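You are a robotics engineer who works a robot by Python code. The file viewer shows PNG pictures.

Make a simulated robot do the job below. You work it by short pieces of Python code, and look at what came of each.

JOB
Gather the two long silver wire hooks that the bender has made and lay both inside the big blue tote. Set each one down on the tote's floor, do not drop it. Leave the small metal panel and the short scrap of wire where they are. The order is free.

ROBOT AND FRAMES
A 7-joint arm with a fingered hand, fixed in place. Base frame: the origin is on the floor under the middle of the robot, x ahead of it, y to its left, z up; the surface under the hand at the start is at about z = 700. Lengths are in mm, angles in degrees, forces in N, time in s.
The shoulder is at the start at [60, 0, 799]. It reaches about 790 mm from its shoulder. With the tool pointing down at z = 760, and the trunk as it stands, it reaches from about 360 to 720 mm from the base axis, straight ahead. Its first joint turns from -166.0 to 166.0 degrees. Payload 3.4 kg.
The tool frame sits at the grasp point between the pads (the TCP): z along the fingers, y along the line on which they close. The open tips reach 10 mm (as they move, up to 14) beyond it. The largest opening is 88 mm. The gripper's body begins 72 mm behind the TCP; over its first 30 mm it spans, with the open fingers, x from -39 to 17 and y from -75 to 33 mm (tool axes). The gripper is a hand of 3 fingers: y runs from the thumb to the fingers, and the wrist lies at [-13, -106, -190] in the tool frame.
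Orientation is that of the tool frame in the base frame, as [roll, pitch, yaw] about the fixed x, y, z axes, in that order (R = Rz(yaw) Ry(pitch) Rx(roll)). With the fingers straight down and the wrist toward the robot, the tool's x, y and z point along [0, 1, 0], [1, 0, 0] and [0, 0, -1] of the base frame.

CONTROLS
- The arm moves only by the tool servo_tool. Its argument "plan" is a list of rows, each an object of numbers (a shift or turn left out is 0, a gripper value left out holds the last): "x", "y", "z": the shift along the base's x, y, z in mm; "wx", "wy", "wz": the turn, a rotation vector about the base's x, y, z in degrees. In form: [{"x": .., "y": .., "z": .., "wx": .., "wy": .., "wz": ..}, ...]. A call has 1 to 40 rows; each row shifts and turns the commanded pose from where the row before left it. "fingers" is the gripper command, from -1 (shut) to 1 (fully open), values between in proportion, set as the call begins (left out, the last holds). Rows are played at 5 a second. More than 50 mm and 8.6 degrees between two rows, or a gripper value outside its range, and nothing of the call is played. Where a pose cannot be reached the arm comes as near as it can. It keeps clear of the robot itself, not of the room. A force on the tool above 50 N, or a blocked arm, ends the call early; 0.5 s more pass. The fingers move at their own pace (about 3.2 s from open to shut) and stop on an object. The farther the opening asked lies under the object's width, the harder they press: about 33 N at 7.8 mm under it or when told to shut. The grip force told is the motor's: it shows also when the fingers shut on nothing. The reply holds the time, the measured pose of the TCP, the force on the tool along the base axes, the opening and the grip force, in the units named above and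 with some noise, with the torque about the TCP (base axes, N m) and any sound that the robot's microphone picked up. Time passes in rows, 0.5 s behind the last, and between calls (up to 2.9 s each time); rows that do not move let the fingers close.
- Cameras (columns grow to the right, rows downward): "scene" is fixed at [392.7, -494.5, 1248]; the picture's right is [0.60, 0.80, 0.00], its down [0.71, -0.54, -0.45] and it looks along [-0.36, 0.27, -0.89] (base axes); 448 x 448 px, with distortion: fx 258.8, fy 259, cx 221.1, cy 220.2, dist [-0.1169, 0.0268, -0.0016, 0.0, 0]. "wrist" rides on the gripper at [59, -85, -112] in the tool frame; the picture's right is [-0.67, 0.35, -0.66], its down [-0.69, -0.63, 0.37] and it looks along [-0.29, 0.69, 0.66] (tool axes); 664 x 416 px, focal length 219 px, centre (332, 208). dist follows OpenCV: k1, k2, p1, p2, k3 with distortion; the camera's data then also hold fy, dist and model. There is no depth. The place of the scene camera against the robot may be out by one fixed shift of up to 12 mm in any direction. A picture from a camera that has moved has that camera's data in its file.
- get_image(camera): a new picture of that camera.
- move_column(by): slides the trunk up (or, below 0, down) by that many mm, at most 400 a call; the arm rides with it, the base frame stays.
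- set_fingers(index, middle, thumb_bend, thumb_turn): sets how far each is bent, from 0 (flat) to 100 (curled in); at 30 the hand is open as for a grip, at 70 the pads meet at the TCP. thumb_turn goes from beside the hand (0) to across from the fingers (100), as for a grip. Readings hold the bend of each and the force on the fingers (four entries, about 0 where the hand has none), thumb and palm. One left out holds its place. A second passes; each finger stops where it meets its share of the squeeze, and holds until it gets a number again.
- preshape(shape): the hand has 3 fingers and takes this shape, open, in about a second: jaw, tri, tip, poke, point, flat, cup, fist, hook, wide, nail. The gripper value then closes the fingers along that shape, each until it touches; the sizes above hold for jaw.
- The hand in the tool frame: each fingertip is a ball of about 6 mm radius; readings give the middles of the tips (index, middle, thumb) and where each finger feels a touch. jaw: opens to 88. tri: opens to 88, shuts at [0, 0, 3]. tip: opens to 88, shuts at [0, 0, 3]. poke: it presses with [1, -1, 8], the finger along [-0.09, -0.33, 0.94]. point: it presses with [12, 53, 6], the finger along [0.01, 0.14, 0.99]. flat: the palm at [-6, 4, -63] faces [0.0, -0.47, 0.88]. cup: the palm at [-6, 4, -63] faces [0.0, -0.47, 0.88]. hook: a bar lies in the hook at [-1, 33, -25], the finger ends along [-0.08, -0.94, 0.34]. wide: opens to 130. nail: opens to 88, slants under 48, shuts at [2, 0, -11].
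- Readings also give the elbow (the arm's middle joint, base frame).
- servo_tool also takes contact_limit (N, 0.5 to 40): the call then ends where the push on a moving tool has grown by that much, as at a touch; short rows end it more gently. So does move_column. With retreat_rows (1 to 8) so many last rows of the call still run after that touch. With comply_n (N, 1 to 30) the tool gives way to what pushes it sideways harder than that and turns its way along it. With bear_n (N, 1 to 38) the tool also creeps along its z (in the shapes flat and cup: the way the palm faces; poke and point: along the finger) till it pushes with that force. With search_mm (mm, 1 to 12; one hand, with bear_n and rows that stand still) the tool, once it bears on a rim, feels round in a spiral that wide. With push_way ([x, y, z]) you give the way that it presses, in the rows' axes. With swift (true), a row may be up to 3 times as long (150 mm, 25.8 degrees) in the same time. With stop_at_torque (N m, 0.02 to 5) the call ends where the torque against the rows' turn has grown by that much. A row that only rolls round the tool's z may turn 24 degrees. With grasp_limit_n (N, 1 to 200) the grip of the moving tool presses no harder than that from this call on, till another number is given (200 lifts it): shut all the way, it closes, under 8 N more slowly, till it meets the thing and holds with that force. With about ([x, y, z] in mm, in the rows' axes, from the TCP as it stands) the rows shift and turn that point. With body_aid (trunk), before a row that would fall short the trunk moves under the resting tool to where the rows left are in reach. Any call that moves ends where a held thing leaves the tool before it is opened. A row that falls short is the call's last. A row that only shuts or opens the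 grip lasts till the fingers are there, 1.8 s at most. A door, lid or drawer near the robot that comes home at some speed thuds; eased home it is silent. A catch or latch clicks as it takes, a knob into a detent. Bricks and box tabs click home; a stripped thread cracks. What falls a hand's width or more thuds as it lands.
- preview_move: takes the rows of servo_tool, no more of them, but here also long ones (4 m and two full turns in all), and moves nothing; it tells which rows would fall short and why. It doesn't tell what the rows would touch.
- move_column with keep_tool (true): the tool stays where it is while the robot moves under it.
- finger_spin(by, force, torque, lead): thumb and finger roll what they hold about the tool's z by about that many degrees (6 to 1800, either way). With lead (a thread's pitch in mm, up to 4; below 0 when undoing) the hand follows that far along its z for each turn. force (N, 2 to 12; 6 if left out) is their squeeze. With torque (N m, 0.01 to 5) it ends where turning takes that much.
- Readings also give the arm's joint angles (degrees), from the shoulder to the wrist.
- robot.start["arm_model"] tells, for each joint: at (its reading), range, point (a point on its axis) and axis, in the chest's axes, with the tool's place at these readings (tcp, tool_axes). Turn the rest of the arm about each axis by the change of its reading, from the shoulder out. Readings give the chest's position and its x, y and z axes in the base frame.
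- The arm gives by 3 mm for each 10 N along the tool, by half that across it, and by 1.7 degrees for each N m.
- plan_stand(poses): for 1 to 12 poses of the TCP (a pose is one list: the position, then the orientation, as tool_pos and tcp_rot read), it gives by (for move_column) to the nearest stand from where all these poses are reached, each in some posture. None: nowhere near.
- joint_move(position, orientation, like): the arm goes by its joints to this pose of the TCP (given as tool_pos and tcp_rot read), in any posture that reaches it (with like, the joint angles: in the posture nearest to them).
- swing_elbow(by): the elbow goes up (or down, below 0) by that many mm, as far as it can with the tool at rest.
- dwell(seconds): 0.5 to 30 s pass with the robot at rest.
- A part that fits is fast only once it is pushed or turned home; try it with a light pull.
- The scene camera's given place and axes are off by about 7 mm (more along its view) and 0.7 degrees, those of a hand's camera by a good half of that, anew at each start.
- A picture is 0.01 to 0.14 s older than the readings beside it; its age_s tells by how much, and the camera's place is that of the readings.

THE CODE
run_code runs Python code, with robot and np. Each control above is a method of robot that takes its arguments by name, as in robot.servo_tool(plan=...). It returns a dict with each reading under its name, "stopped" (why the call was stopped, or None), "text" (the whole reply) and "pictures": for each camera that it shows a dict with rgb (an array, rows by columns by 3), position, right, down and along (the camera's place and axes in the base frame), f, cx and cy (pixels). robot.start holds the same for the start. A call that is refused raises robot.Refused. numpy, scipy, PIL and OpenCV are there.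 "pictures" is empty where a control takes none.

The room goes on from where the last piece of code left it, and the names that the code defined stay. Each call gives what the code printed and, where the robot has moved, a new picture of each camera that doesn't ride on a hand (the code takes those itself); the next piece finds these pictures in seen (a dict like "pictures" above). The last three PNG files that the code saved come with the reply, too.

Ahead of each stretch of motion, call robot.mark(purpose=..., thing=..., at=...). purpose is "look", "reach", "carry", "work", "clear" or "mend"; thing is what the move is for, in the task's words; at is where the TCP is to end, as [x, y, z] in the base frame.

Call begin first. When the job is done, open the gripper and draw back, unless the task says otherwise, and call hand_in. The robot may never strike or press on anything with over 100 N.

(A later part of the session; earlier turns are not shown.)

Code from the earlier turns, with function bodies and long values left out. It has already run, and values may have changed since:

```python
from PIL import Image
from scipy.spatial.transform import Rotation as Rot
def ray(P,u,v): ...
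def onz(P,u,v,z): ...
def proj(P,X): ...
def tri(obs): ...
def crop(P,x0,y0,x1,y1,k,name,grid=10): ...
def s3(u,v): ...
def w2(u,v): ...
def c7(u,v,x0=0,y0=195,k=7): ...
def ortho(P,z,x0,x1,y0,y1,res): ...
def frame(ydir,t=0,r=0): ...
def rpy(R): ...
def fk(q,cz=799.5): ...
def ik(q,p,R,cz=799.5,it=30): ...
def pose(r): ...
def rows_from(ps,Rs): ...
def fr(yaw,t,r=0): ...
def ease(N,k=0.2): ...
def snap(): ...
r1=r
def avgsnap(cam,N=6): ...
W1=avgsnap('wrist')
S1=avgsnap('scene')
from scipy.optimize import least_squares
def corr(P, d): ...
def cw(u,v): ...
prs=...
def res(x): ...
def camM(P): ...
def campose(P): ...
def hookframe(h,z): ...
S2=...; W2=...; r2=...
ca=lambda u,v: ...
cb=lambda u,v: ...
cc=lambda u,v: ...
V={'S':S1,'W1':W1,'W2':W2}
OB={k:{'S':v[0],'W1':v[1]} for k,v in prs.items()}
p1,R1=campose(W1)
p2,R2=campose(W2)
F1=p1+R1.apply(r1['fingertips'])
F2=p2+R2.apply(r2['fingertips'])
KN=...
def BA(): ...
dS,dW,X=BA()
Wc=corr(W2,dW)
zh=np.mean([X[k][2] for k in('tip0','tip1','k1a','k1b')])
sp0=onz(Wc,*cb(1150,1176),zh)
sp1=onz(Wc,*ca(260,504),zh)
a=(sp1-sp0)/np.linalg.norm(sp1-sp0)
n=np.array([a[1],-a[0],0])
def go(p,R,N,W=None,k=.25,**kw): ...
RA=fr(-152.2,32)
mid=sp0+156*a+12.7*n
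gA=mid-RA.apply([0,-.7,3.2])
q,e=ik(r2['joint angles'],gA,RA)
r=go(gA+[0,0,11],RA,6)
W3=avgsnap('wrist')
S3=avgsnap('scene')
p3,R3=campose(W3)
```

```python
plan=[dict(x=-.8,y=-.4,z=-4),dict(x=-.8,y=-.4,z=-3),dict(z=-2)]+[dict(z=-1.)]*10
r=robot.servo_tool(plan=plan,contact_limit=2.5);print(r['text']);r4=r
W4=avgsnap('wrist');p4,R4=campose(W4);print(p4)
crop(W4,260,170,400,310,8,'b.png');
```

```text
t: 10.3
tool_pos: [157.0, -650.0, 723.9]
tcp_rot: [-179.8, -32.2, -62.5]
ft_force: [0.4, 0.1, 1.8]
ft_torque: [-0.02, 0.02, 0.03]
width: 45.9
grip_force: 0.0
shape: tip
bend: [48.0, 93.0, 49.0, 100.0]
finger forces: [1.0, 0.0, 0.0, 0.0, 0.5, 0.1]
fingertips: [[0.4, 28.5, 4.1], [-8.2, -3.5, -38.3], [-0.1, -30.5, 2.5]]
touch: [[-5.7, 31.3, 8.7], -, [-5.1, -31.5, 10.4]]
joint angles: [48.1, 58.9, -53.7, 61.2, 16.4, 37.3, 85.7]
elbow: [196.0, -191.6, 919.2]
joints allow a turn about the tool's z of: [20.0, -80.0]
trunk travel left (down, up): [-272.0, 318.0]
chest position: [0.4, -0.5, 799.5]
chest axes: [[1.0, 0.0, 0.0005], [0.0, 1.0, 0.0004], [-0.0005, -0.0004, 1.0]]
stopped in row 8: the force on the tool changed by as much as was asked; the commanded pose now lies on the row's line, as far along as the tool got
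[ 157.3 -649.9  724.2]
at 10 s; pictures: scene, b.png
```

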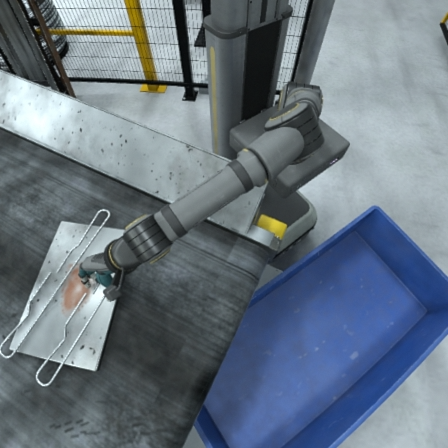

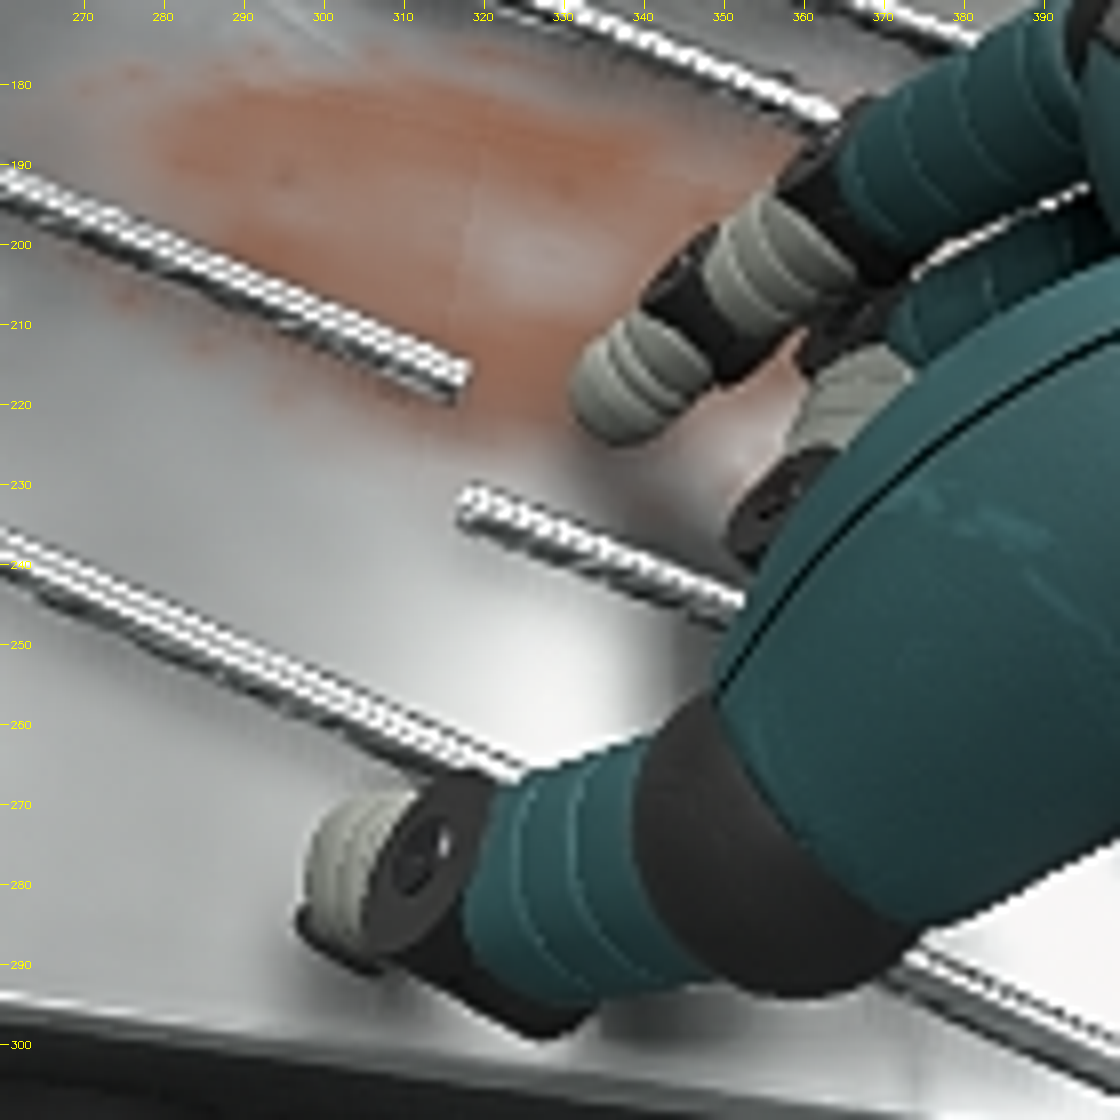

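```python
r=robot.servo_tool(plan=[dict(z=0)]*4,fingers=-1,grasp_limit_n=15,bear_n=3,push_way=[0,0,-1]);print(r['text']);r5=r
W5=avgsnap('wrist');p5,R5=campose(W5);print(p5)
crop(W5,260,170,400,310,8,'b.png');
```

```text
t: 12.7
tool_pos: [156.3, -648.3, 725.9]
tcp_rot: [-179.7, -32.3, -62.4]
ft_force: [0.4, -1.9, 4.6]
mean force: [-0.69, -0.86, 4.25]
ft_torque: [0.01, -0.03, 0.05]
width: 20.0
grip_force: 13.4
shape: tip
bend: [63.0, 98.0, 60.0, 100.0]
finger forces: [10.0, 0.1, 0.0, 0.1, 9.8, 0.0]
fingertips: [[0.3, 13.7, 3.3], [-7.5, -3.1, -46.3], [0.3, -15.4, 2.4]]
touch: [[-3.6, 13.9, 8.5], -, [-4.3, -17.2, 8.1]]
joint angles: [47.9, 58.5, -53.7, 61.6, 16.4, 37.1, 85.5]
elbow: [195.0, -189.5, 919.0]
joints allow a turn about the tool's z of: [20.0, -80.0]
trunk travel left (down, up): [-272.0, 318.0]
chest position: [0.3, -0.4, 799.5]
chest axes: [[1.0, 0.0, 0.0006], [0.0, 1.0, 0.0002], [-0.0006, -0.0002, 1.0]]
[ 157.8 -648.6  726.2]
at 13 s; pictures: scene, b.png
```

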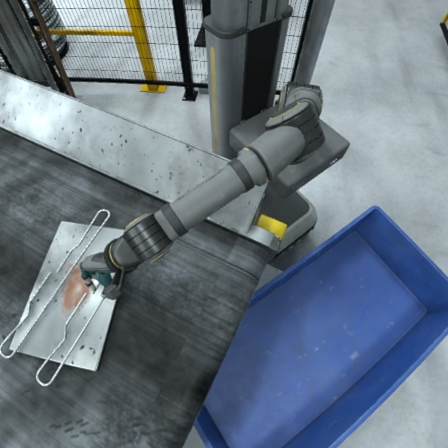

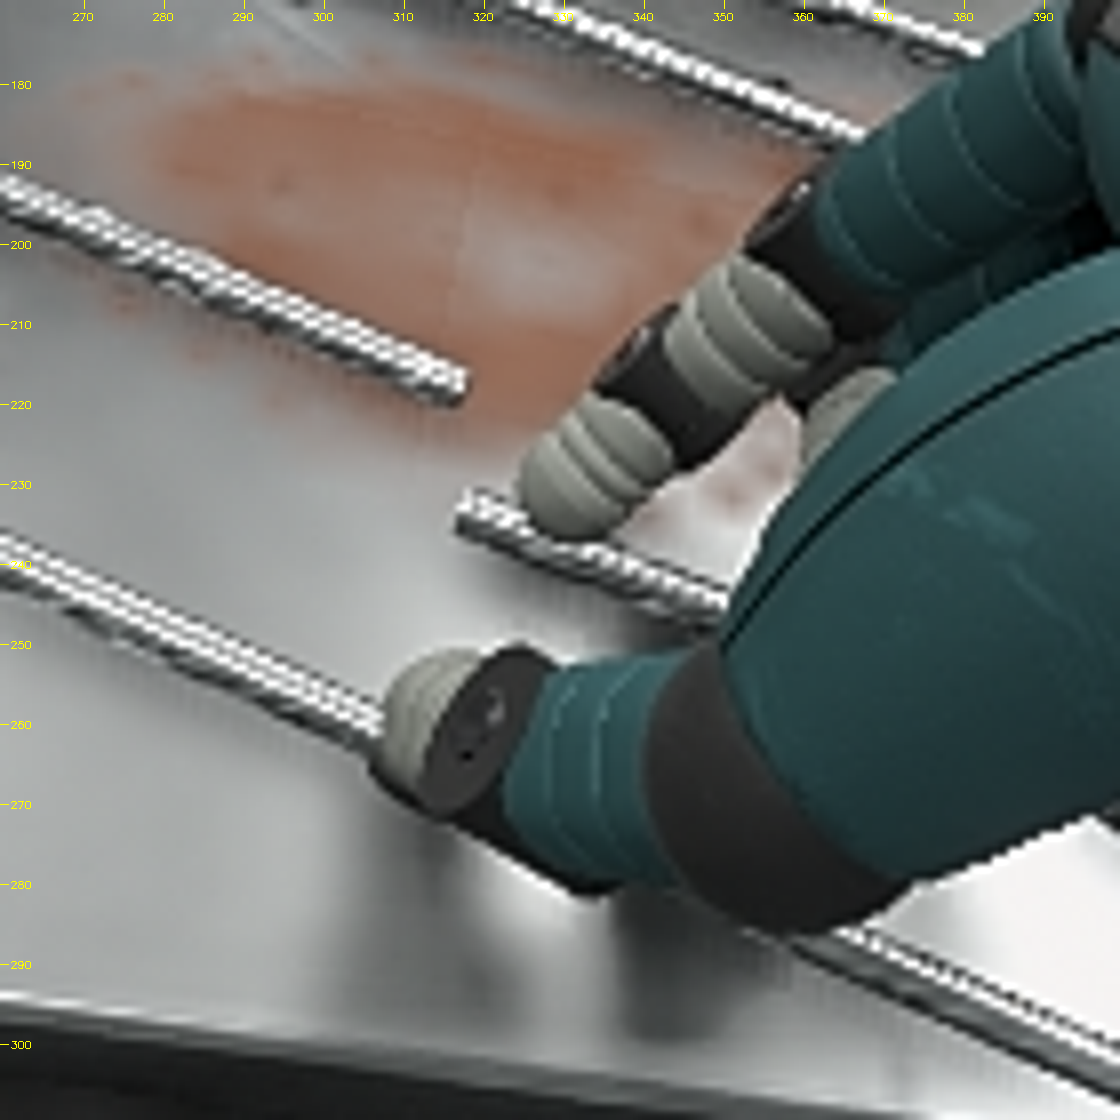

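```python
robot.mark(purpose='carry',thing='first long silver wire hook',at=[570,-90,395])
r=robot.servo_tool(plan=[dict(z=2),dict(z=3),dict(z=4),dict(z=5)]);print(r['text']);r6=r
W6=avgsnap('wrist');p6,R6=campose(W6);print(p6)
crop(W6,260,170,400,310,8,'b.png');Image.fromarray(W6['rgb']).resize((1328,832),Image.LANCZOS).save('w.png')
```

```text
t: 14.1
tool_pos: [155.4, -651.5, 737.9]
tcp_rot: [-179.6, -32.1, -62.7]
ft_force: [-0.7, -0.7, -1.3]
ft_torque: [0.02, 0.0, 0.0]
width: 20.6
grip_force: 11.5
shape: tip
bend: [63.0, 100.0, 60.0, 100.0]
finger forces: [5.3, 0.0, 0.1, 0.0, 5.4, 0.0]
fingertips: [[-0.2, 12.9, 2.9], [-7.0, -1.3, -48.8], [-0.2, -16.7, 2.1]]
touch: [[-4.2, 14.2, 8.6], -, [-4.8, -17.0, 8.7]]
joint angles: [48.3, 57.9, -53.9, 60.0, 16.1, 39.0, 85.2]
elbow: [195.4, -189.1, 920.5]
joints allow a turn about the tool's z of: [20.0, -80.0]
trunk travel left (down, up): [-272.0, 318.0]
chest position: [0.4, -0.6, 799.5]
chest axes: [[1.0, 0.0, 0.0005], [0.0, 1.0, 0.0006], [-0.0005, -0.0006, 1.0]]
[ 158.5 -649.6  737.1]
at 14 s; pictures: scene, b.png, w.png
```

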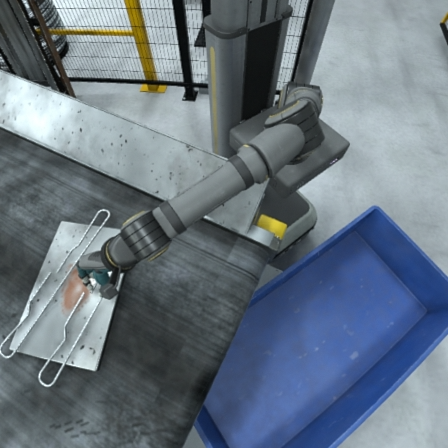

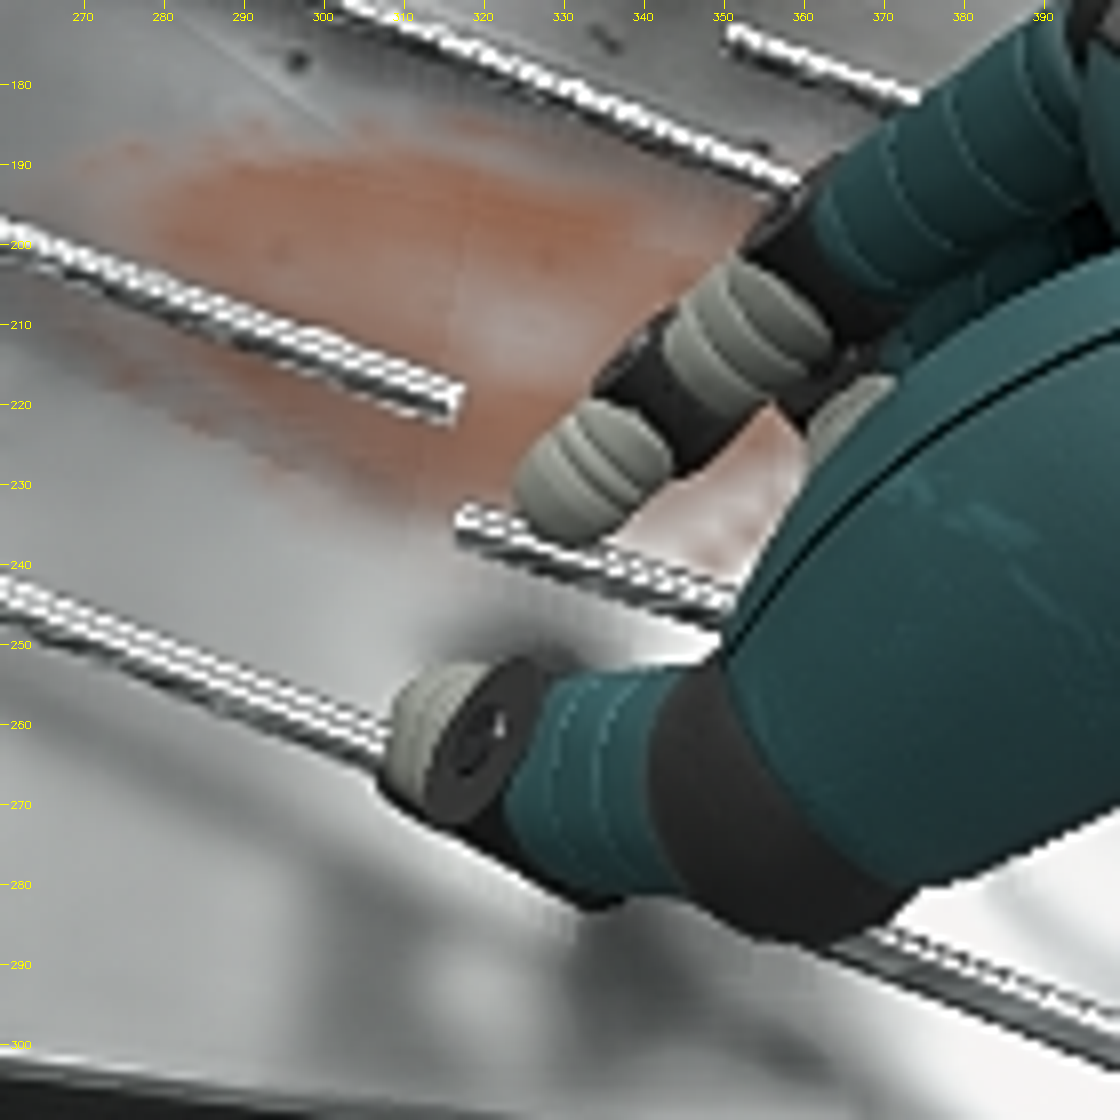

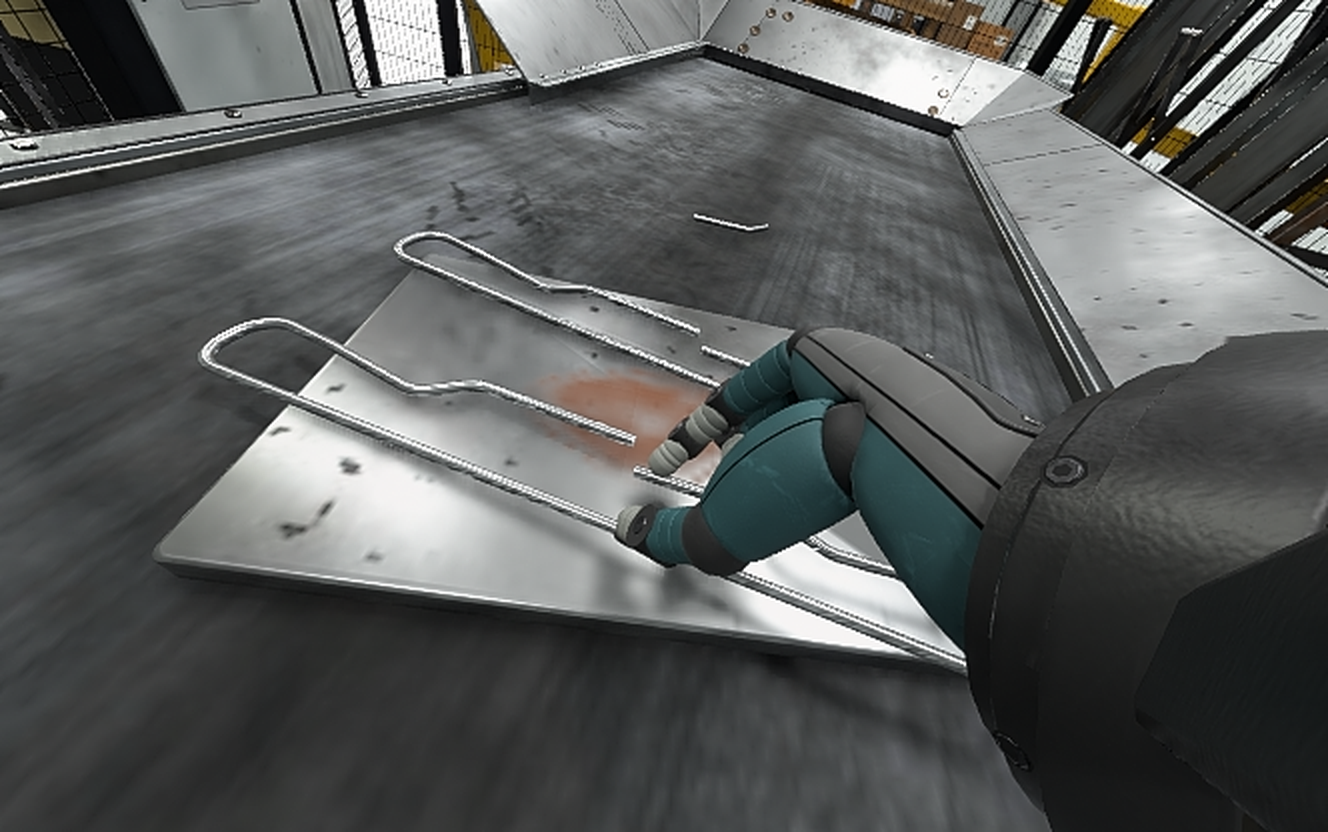

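```python
G=np.array([116,-608,727.])
robot.mark(purpose='mend',thing='first long silver wire hook',at=[float(v) for v in G])
u=ease(10,.3)
ps=[p6+(G-p6)*np.array([x,x,0])+[0,0,dz] for x,dz in zip(u,[0,-2,-4,-5,-5,-5,-5,-5.5,-6.5,-8,-9.5])]
w=(fr(-138,32)*R6.inv()).as_rotvec();Rs=[Rot.from_rotvec(w*x)*R6 for x in u]
plan=rows_from(ps,Rs)
print(robot.preview_move(plan=rows_from([p6,G,G+[0,0,15],G+[0,0,-20]],[R6,fr(-138,32),fr(-138,0),fr(-138,0)]))['text'])
r=robot.servo_tool(plan=plan);print(r['text']);r7=r
W7=avgsnap('wrist');p7,R7=campose(W7);print(p7)
crop(W7,260,170,400,310,8,'b.png');Image.fromarray(W7['rgb']).resize((1328,832),Image.LANCZOS).save('w.png')
```

```text
every row is in reach
fingertips at the last pose, as now bent (base frame): [[103.0, -617.0, 705.0], [110.0, -602.0, 757.0], [126.0, -597.0, 706.0]]
t: 16.5
tool_pos: [113.8, -608.9, 728.9]
tcp_rot: [179.9, -32.3, -47.9]
ft_force: [0.2, 0.8, -1.4]
ft_torque: [-0.02, -0.04, -0.02]
width: 20.0
grip_force: 15.3
shape: tip
bend: [63.0, 100.0, 60.0, 100.0]
finger forces: [11.1, 0.0, 0.1, 0.0, 11.1, 0.0]
fingertips: [[1.0, 13.3, 2.6], [-7.0, -1.3, -48.8], [-0.2, -17.2, 2.4]]
touch: [[-2.1, 14.2, 9.7], -, [-5.1, -17.8, 8.9]]
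joint angles: [54.3, 38.5, -39.7, 85.9, 16.4, 17.7, 57.9]
elbow: [147.9, -161.1, 987.2]
joints allow a turn about the tool's z of: [60.0, -60.0]
trunk travel left (down, up): [-272.0, 318.0]
chest position: [0.2, -0.6, 799.5]
chest axes: [[1.0, 0.0, 0.0007], [0.0, 1.0, 0.0005], [-0.0007, -0.0005, 1.0]]
[ 115.9 -608.4  729.7]
at 17 s; pictures: scene, b.png, w.png
```

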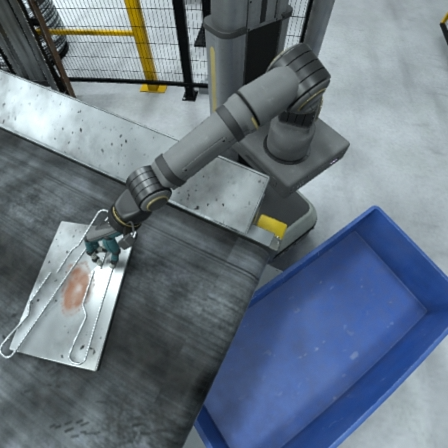

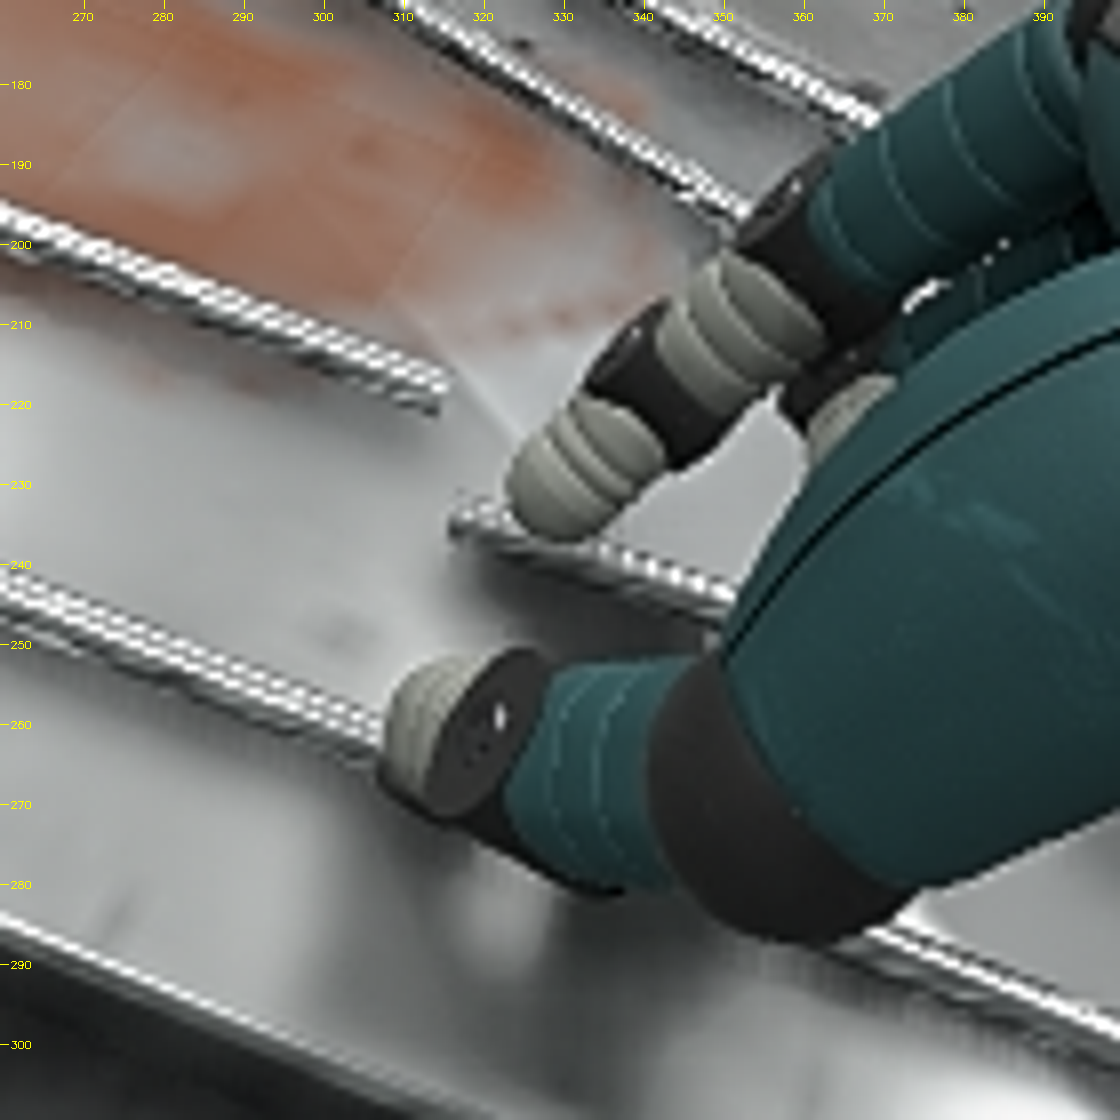

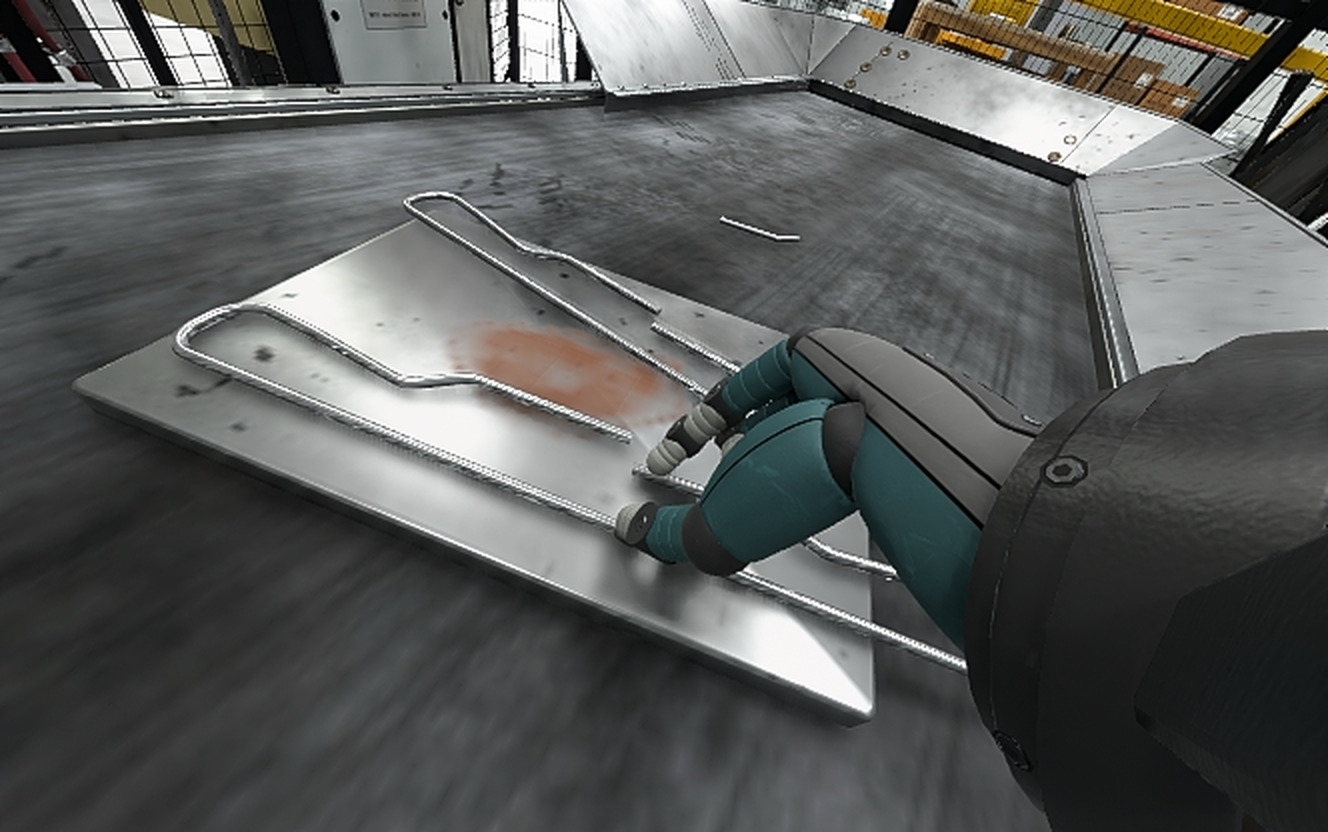

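```python
r=robot.servo_tool(plan=[dict(z=-1.5),dict(z=-1),dict(z=-1)],contact_limit=2.5);print(r['tool_pos'],r['ft_force'],r['stopped'])
pc,Rc=campose(robot.get_image(camera='wrist')['pictures']['wrist']);print(pc)
u=ease(7,.3);RA=fr(-138,0);tgt=np.array([118,-611,738.])
robot.mark(purpose='reach',thing='first long silver wire hook',at=[118,-611,712])
ps=[pc]*3+[pc+(tgt-pc)*np.array([x,x,min(1,1.5*x**.7)]) for x in u]
w=(RA*Rc.inv()).as_rotvec();Rs=[Rc]*3+[Rot.from_rotvec(w*x)*Rc for x in u]
r=robot.servo_tool(plan=rows_from(ps,Rs),fingers=0.0);print(r['text'])
r=robot.preshape(shape='nail');print(r['text']);r8=r
W8=avgsnap('wrist');p8,R8=campose(W8);print(p8);S8=avgsnap('scene')
crop(W8,250,180,410,340,7,'b.png');Image.fromarray(W8['rgb']).resize((1328,832),Image.LANCZOS).save('w.png')
```

```text
[114.0, -608.2, 727.5] [0.3, -1.1, 1.5] None
[ 115.8 -607.5  726.2]
t: 21.0
tool_pos: [114.5, -610.9, 736.7]
tcp_rot: [179.7, -0.1, -47.9]
ft_force: [-0.3, -0.4, 0.7]
ft_torque: [-0.03, 0.0, 0.0]
width: 44.9
grip_force: 0.0
shape: tip
bend: [49.0, 93.0, 50.0, 100.0]
finger forces: [0.0, 0.1, 0.0, 0.1, 0.0, 0.0]
fingertips: [[-0.2, 27.2, 4.3], [-7.6, -3.6, -40.6], [-1.2, -29.0, 2.4]]
joint angles: [60.8, 60.2, -44.7, 40.7, 7.1, 65.8, 56.8]
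elbow: [159.0, -218.8, 906.0]
joints allow a turn about the tool's z of: [0.0, -100.0]
trunk travel left (down, up): [-272.0, 318.0]
chest position: [0.3, -0.6, 799.5]
chest axes: [[1.0, 0.0, 0.0006], [0.0, 1.0, 0.0005], [-0.0006, -0.0005, 1.0]]
t: 21.9
tool_pos: [114.8, -610.8, 736.9]
tcp_rot: [179.7, -0.1, -47.9]
ft_force: [0.3, -0.2, 0.1]
ft_torque: [-0.01, -0.03, -0.03]
width: 78.4
grip_force: 0.1
shape: nail
bend: [31.0, 93.0, 34.0, 98.0]
finger forces: [0.0, 0.0, 0.0, 0.0, 0.0, 0.1]
fingertips: [[0.1, 48.9, 2.3], [-7.6, -3.6, -40.6], [-0.2, -49.1, 0.7]]
joint angles: [60.7, 60.1, -44.7, 40.8, 7.1, 65.7, 56.8]
elbow: [154.0, -218.2, 907.7]
trunk travel left (down, up): [-272.0, 318.0]
chest position: [0.3, -0.6, 799.5]
chest axes: [[1.0, 0.0, 0.0006], [0.0, 1.0, 0.0005], [-0.0006, -0.0005, 1.0]]
[ 117.8 -610.5  736.9]
at 29 s; pictures: scene, b.png, w.png
```

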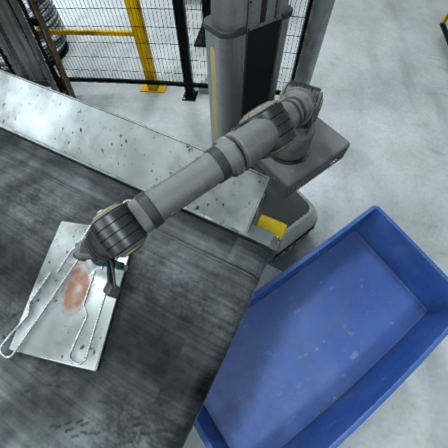

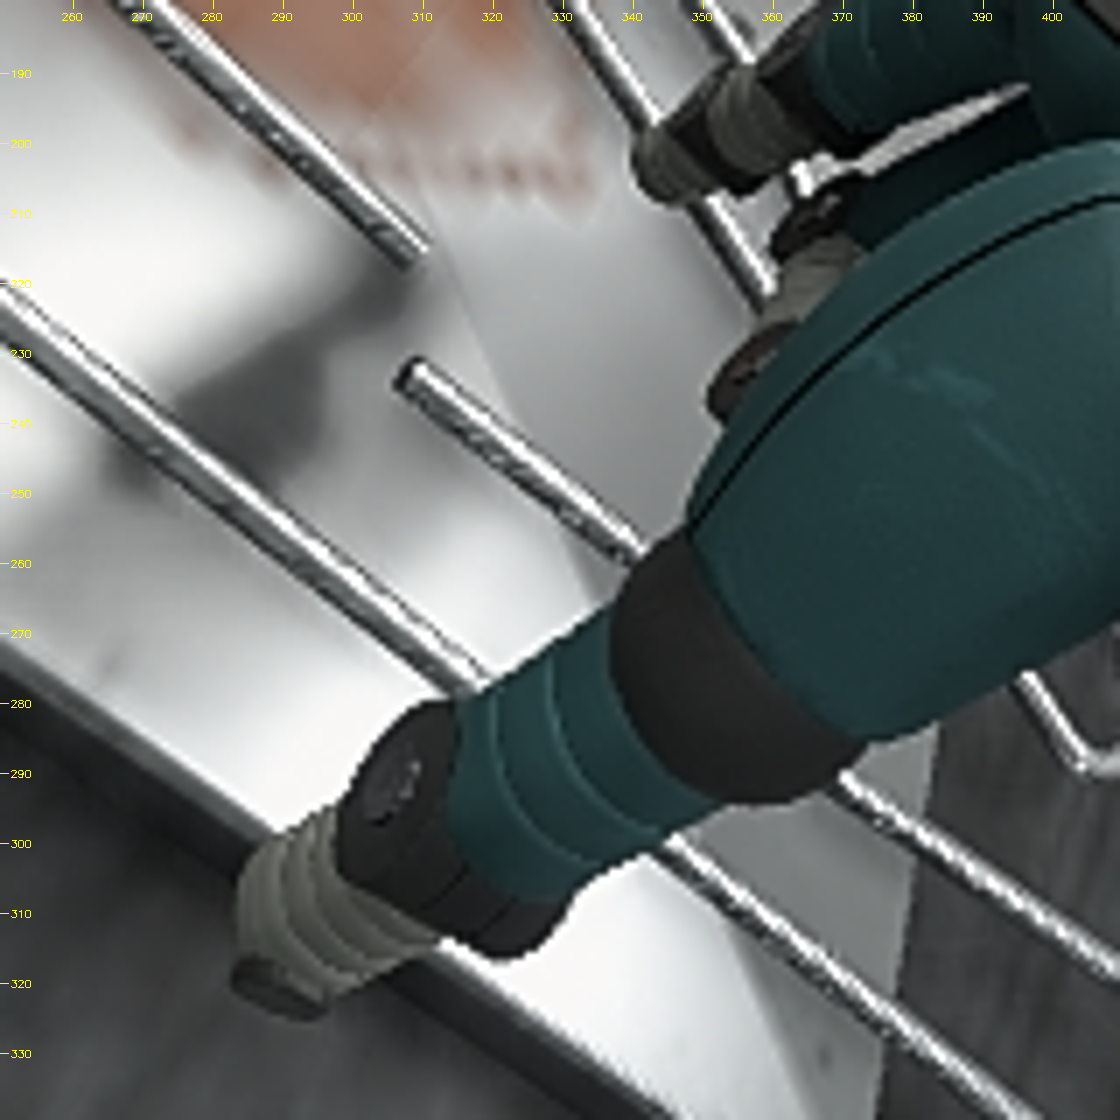

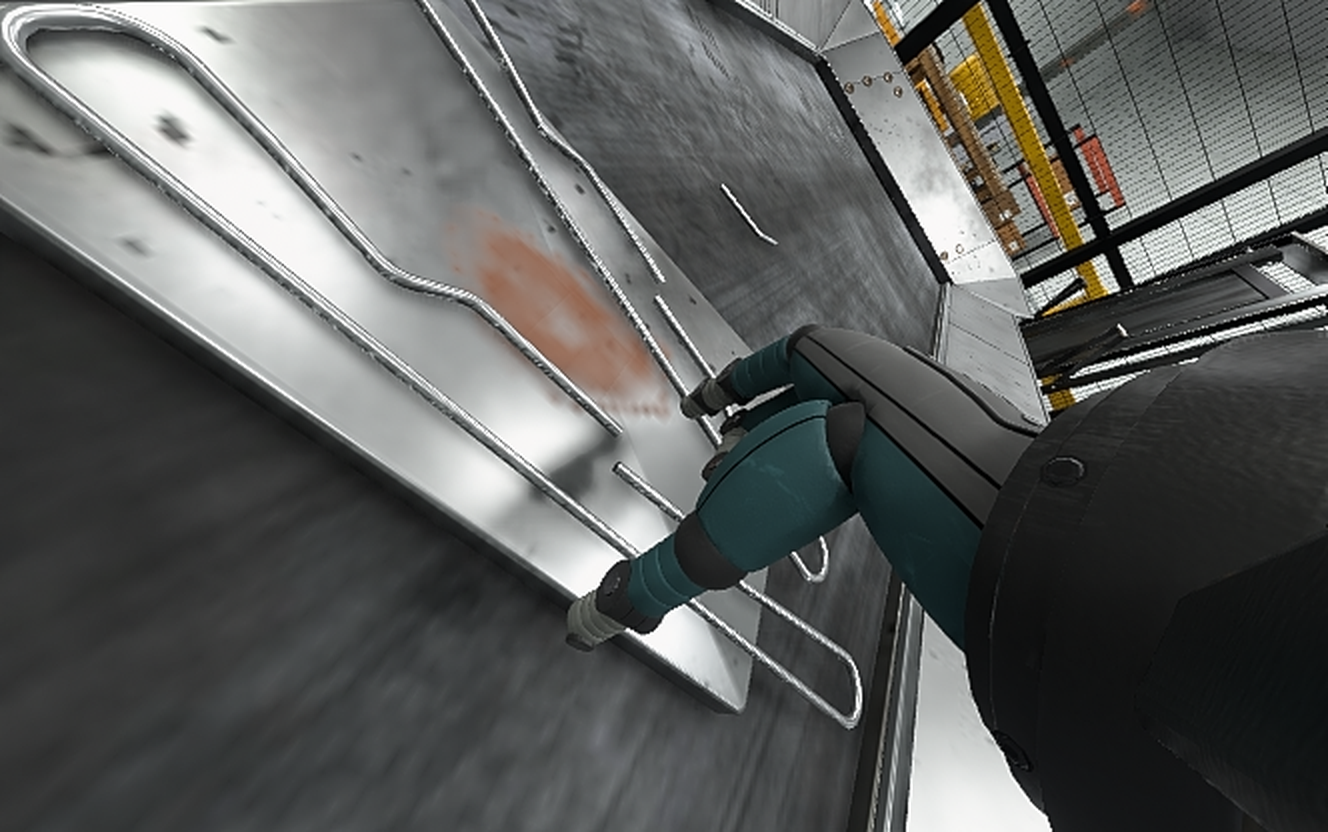

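```python
def wpic(): return robot.get_image(camera='wrist')['pictures']['wrist']
def big(P,name='w.png'): Image.fromarray(P['rgb']).resize((P['rgb'].shape[1]*2,P['rgb'].shape[0]*2),Image.LANCZOS).save(name)
def mv(P,p,R,N,k=.25,pre=0,**kw):
    pc,Rc=campose(P);u=np.r_[[0]*pre,ease(N,k)];w=(R*Rc.inv()).as_rotvec()
    return robot.servo_tool(plan=rows_from([pc+(p-pc)*x for x in u],[Rot.from_rotvec(w*x)*Rc for x in u]),**kw)
Wc=corr(W8,dW);cd=lambda u,v:c7(u,v,250,180,7);zh=716.3
s0=onz(Wc,*cd(1000,1112),zh);s1=onz(Wc,*cd(20,325),zh);a=(s1-s0)/np.linalg.norm(s1-s0);n=np.array([a[1],-a[0],0]);yaw=np.degrees(np.arctan2(n[1],n[0]));print(yaw)
t0=onz(Wc,*cd(408,374),zh)
for k,uv in {'tip0':cd(408,374),'tip1':cd(420,260),'leg0':cd(630,552),'end1':w2(40,16),'end0':w2(858,695)}.items():
    v=onz(Wc,*uv,zh);print(k,v,(v-t0)@a,(v-s0)@n)
gA=t0-5*a-((t0-s0)@n/2)*n;print(gA)
RA=fr(yaw,0)
r=mv(W8,np.array([gA[0],gA[1],727.])-1*a,RA,7,fingers=-0.05);print(r['text']);r9=r
W9=wpic();p9,R9=campose(W9);print(p9)
crop(W9,250,180,410,340,7,'b.png');
```

```text
-135.7071659699821
tip0 [ 115.9 -624.2  716.3] 0.0 25.847649858132094
tip1 [ 110.  -637.9  716.3] 5.675317502742072 39.66763867408724
leg0 [  88.4 -598.8  716.3] -37.34435117494756 27.792314008403494
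end1 [ 258.5 -752.3  716.3] 191.25532313388055 13.19853838017028
end0 [  -4.6 -489.6  716.3] -180.463906747798 18.109300569566575
[ 121.6 -611.6  716.3]
t: 32.2
tool_pos: [118.8, -612.4, 727.2]
tcp_rot: [179.9, 0.0, -45.9]
ft_force: [-0.7, 0.0, 0.5]
ft_torque: [-0.03, -0.02, -0.01]
width: 41.9
grip_force: 0.1
shape: nail
bend: [58.0, 93.0, 38.0, 100.0]
finger forces: [0.0, 0.0, 0.0, 0.0, 0.1, 0.0]
fingertips: [[-0.3, 27.1, -10.3], [-7.6, -3.6, -40.6], [0.1, -28.6, -10.6]]
joint angles: [60.3, 60.0, -44.0, 42.8, 7.2, 63.1, 55.4]
elbow: [158.7, -218.4, 909.9]
joints allow a turn about the tool's z of: [10.0, -100.0]
trunk travel left (down, up): [-272.0, 318.0]
chest position: [0.3, -0.6, 799.5]
chest axes: [[1.0, 0.0, 0.0006], [0.0, 1.0, 0.0005], [-0.0006, -0.0005, 1.0]]
[ 119.8 -611.6  727.5]
at 32 s; pictures: scene, b.png
```

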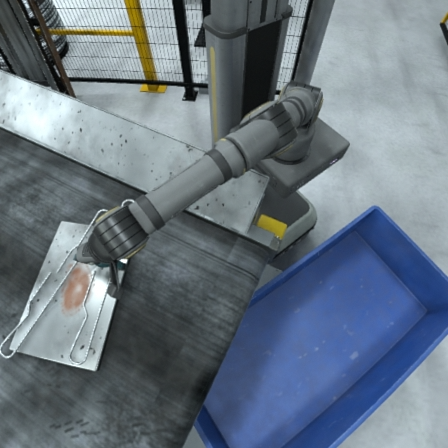

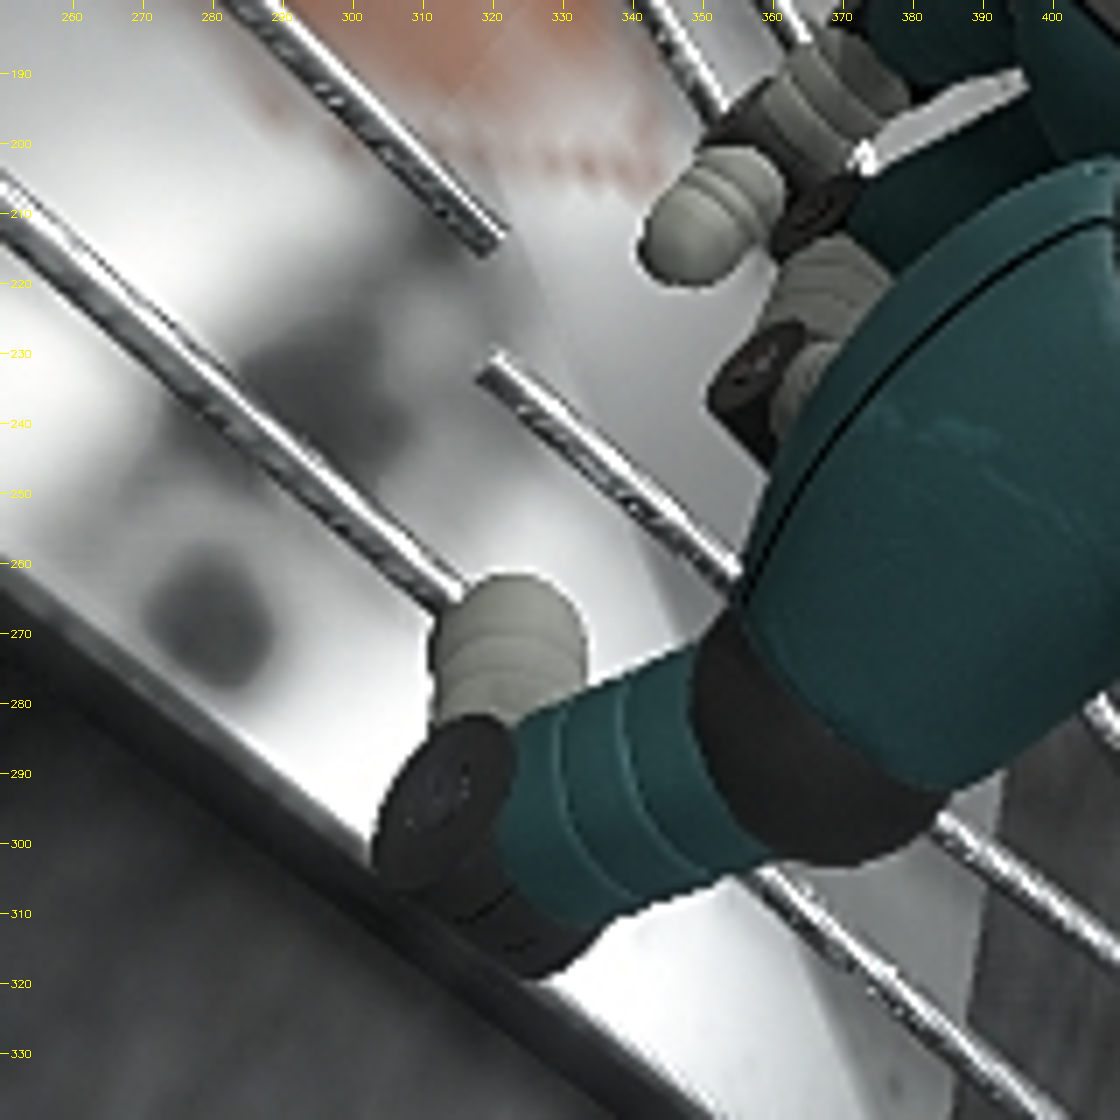

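```python
Wc=corr(W9,dW)
s0=onz(Wc,*cd(1040,1112),zh);s1=onz(Wc,*cd(15,218),zh);a=(s1-s0)/np.linalg.norm(s1-s0);n=np.array([a[1],-a[0],0]);print(np.degrees(np.arctan2(n[1],n[0])))
t0=onz(Wc,*cd(489,364),zh);gA=t0-6*a-((t0-s0)@n/2)*n;d=gA-p9;print(gA,d@a,d@n)
assert np.linalg.norm(d[:2])<5
plan=[dict(x=d[0]/2,y=d[1]/2,z=-4),dict(x=d[0]/2,y=d[1]/2,z=-5),dict(z=-3.5),dict(z=-2)]+[dict(z=-1.)]*10
r=robot.servo_tool(plan=plan,contact_limit=2.5);print(r['text'])
Wa=wpic();print(campose(Wa)[0]);crop(Wa,250,180,410,340,7,'a.png')
if r['stopped'] and campose(Wa)[0][2]<713.5:
    r=robot.servo_tool(plan=[dict(z=0)]*4,fingers=-1,grasp_limit_n=5,bear_n=3);print(r['text'])
    W10=wpic();print(campose(W10)[0]);crop(W10,250,180,410,340,7,'b.png');
```

```text
-135.40799808073066
[ 119.4 -610.   716.3] -1.4045216601656194 -0.7217063820769365
t: 34.4
tool_pos: [117.7, -608.6, 710.6]
tcp_rot: [179.9, 0.0, -45.9]
ft_force: [-0.8, -0.2, -0.1]
ft_torque: [0.0, 0.02, 0.0]
width: 41.4
grip_force: 0.0
shape: nail
bend: [59.0, 93.0, 38.0, 100.0]
finger forces: [0.1, 0.0, 0.0, 0.0, 0.1, 0.1]
fingertips: [[-0.3, 27.1, -10.3], [-7.6, -3.6, -40.6], [0.1, -28.6, -10.6]]
joint angles: [58.7, 59.8, -44.2, 47.3, 6.9, 59.7, 56.2]
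elbow: [164.8, -214.8, 909.1]
joints allow a turn about the tool's z of: [10.0, -100.0]
trunk travel left (down, up): [-272.0, 318.0]
chest position: [0.3, -0.6, 799.5]
chest axes: [[1.0, 0.0, 0.0006], [0.0, 1.0, 0.0005], [-0.0006, -0.0005, 1.0]]
stopped in row 9: the force on the tool changed by as much as was asked; the commanded pose now lies on the row's line, as far along as the tool got
[ 119.3 -608.3  710.3]
t: 36.6
tool_pos: [117.6, -608.7, 710.6]
tcp_rot: [179.9, 0.0, -45.9]
ft_force: [1.3, 0.5, 3.7]
mean force: [1.05, 1.41, 3.53]
ft_torque: [0.05, -0.02, -0.01]
width: 27.2
grip_force: 4.9
shape: nail
bend: [70.0, 99.0, 50.0, 100.0]
finger forces: [5.8, 0.0, 0.0, 0.0, 7.5, 0.1]
fingertips: [[2.1, 19.8, -10.9], [-6.8, -3.0, -46.2], [0.6, -21.2, -11.4]]
touch: [[-0.7, 14.6, -8.7], -, [0.2, -16.9, -7.4]]
joint angles: [58.6, 59.7, -44.1, 47.6, 6.9, 59.4, 56.2]
elbow: [164.8, -214.8, 909.1]
joints allow a turn about the tool's z of: [10.0, -100.0]
trunk travel left (down, up): [-272.0, 318.0]
chest position: [0.3, -0.3, 799.6]
chest axes: [[1.0, 0.0, 0.0006], [0.0, 1.0, 0.0001], [-0.0006, -0.0001, 1.0]]
[ 119.  -608.2  709.1]
at 37 s; pictures: scene, a.png, b.png
```

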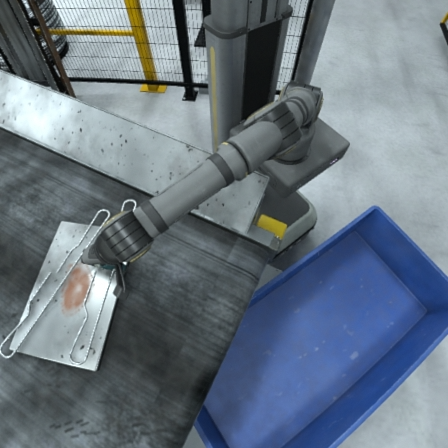

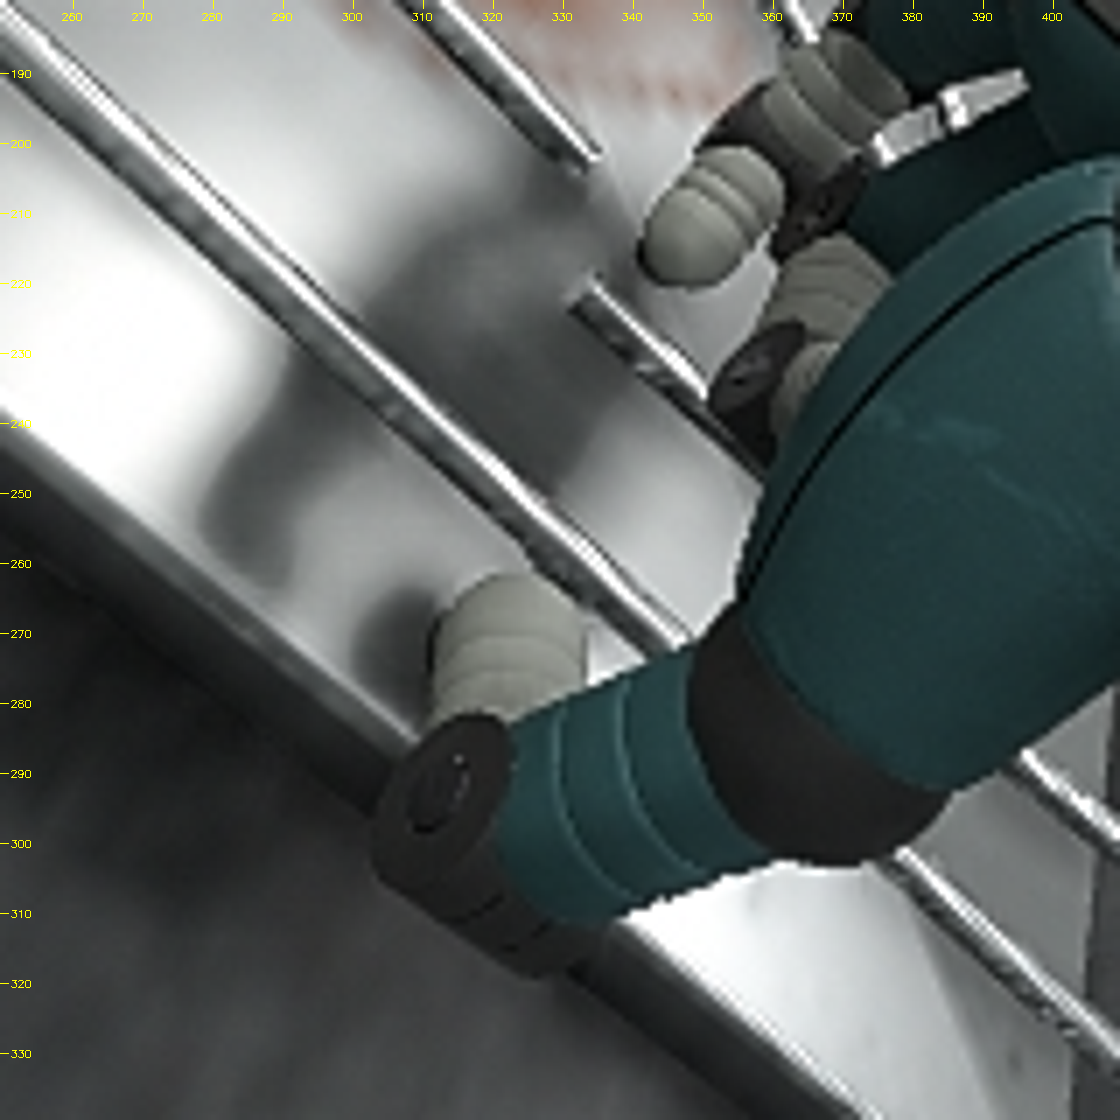

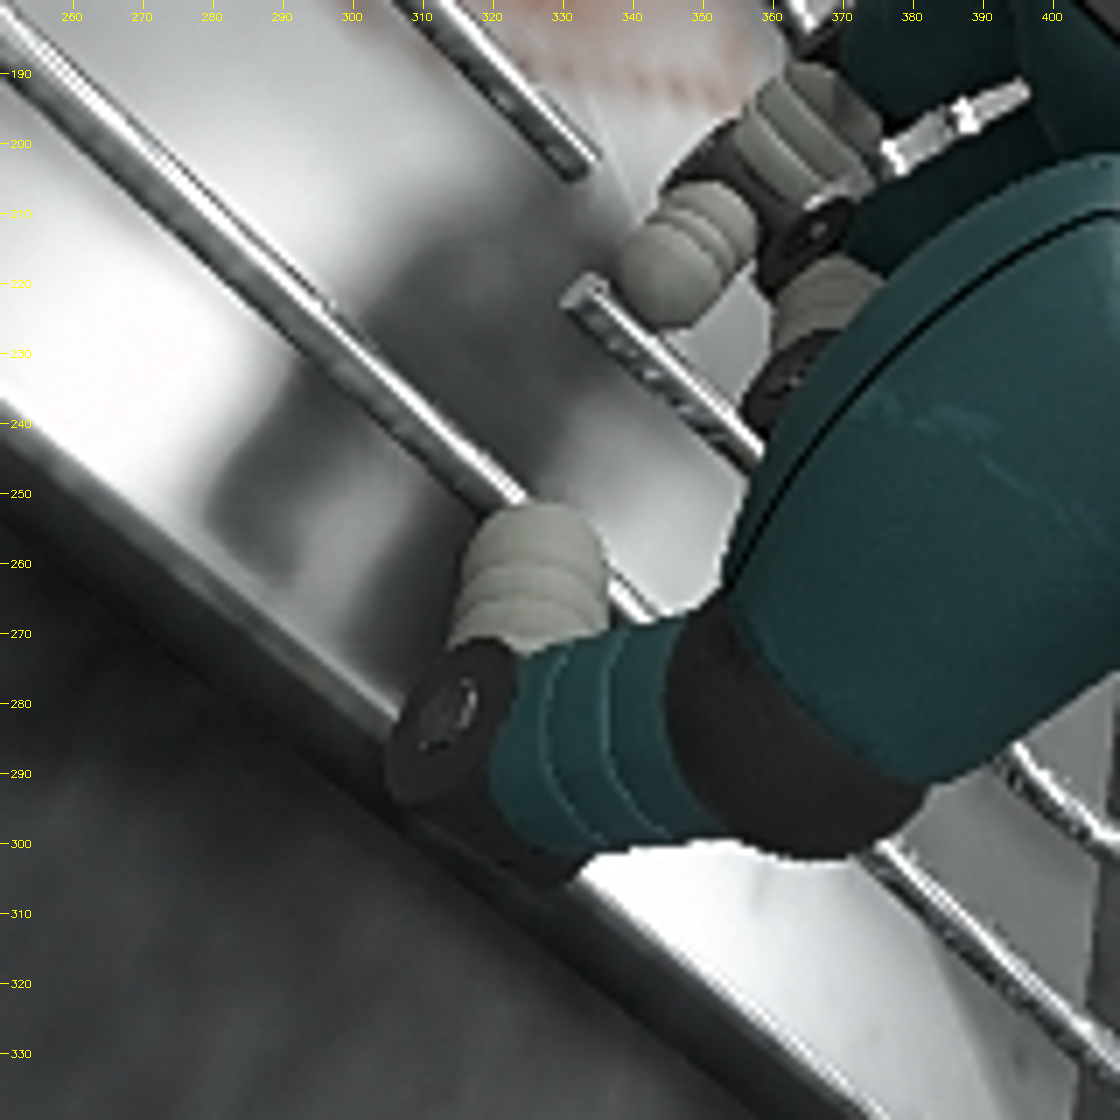

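```python
robot.mark(purpose='carry',thing='first long silver wire hook',at=[570,-90,385])
r=robot.servo_tool(plan=[dict(z=2),dict(z=4),dict(z=6),dict(z=8),dict(z=6)],grasp_limit_n=14);print(r['text']);r11=r
W11=wpic();p11,R11=campose(W11);print(p11);crop(W11,250,180,410,340,7,'b.png');big(W10,'a.png');big(W11)
```

```text
t: 38.3
tool_pos: [117.7, -610.9, 734.5]
tcp_rot: [179.9, 0.1, -45.9]
ft_force: [-0.8, 0.0, -0.7]
ft_torque: [-0.03, -0.01, 0.02]
width: 24.7
grip_force: 14.2
shape: nail
bend: [70.0, 100.0, 50.0, 100.0]
finger forces: [11.9, 0.0, 0.0, 0.0, 12.4, 0.0]
fingertips: [[0.8, 18.5, -9.5], [-6.8, -1.8, -48.7], [1.1, -21.1, -9.5]]
touch: [[-1.8, 14.0, -6.2], -, [-1.4, -17.2, -4.1]]
joint angles: [60.0, 59.0, -44.1, 43.1, 6.9, 63.7, 55.2]
elbow: [156.6, -214.3, 912.0]
joints allow a turn about the tool's z of: [10.0, -100.0]
trunk travel left (down, up): [-272.0, 318.0]
chest position: [0.3, -0.7, 799.5]
chest axes: [[1.0, 0.0, 0.0006], [0.0, 1.0, 0.0006], [-0.0006, -0.0006, 1.0]]
[ 120.9 -609.2  734.4]
at 38 s; pictures: scene, b.png, a.png, w.png
```

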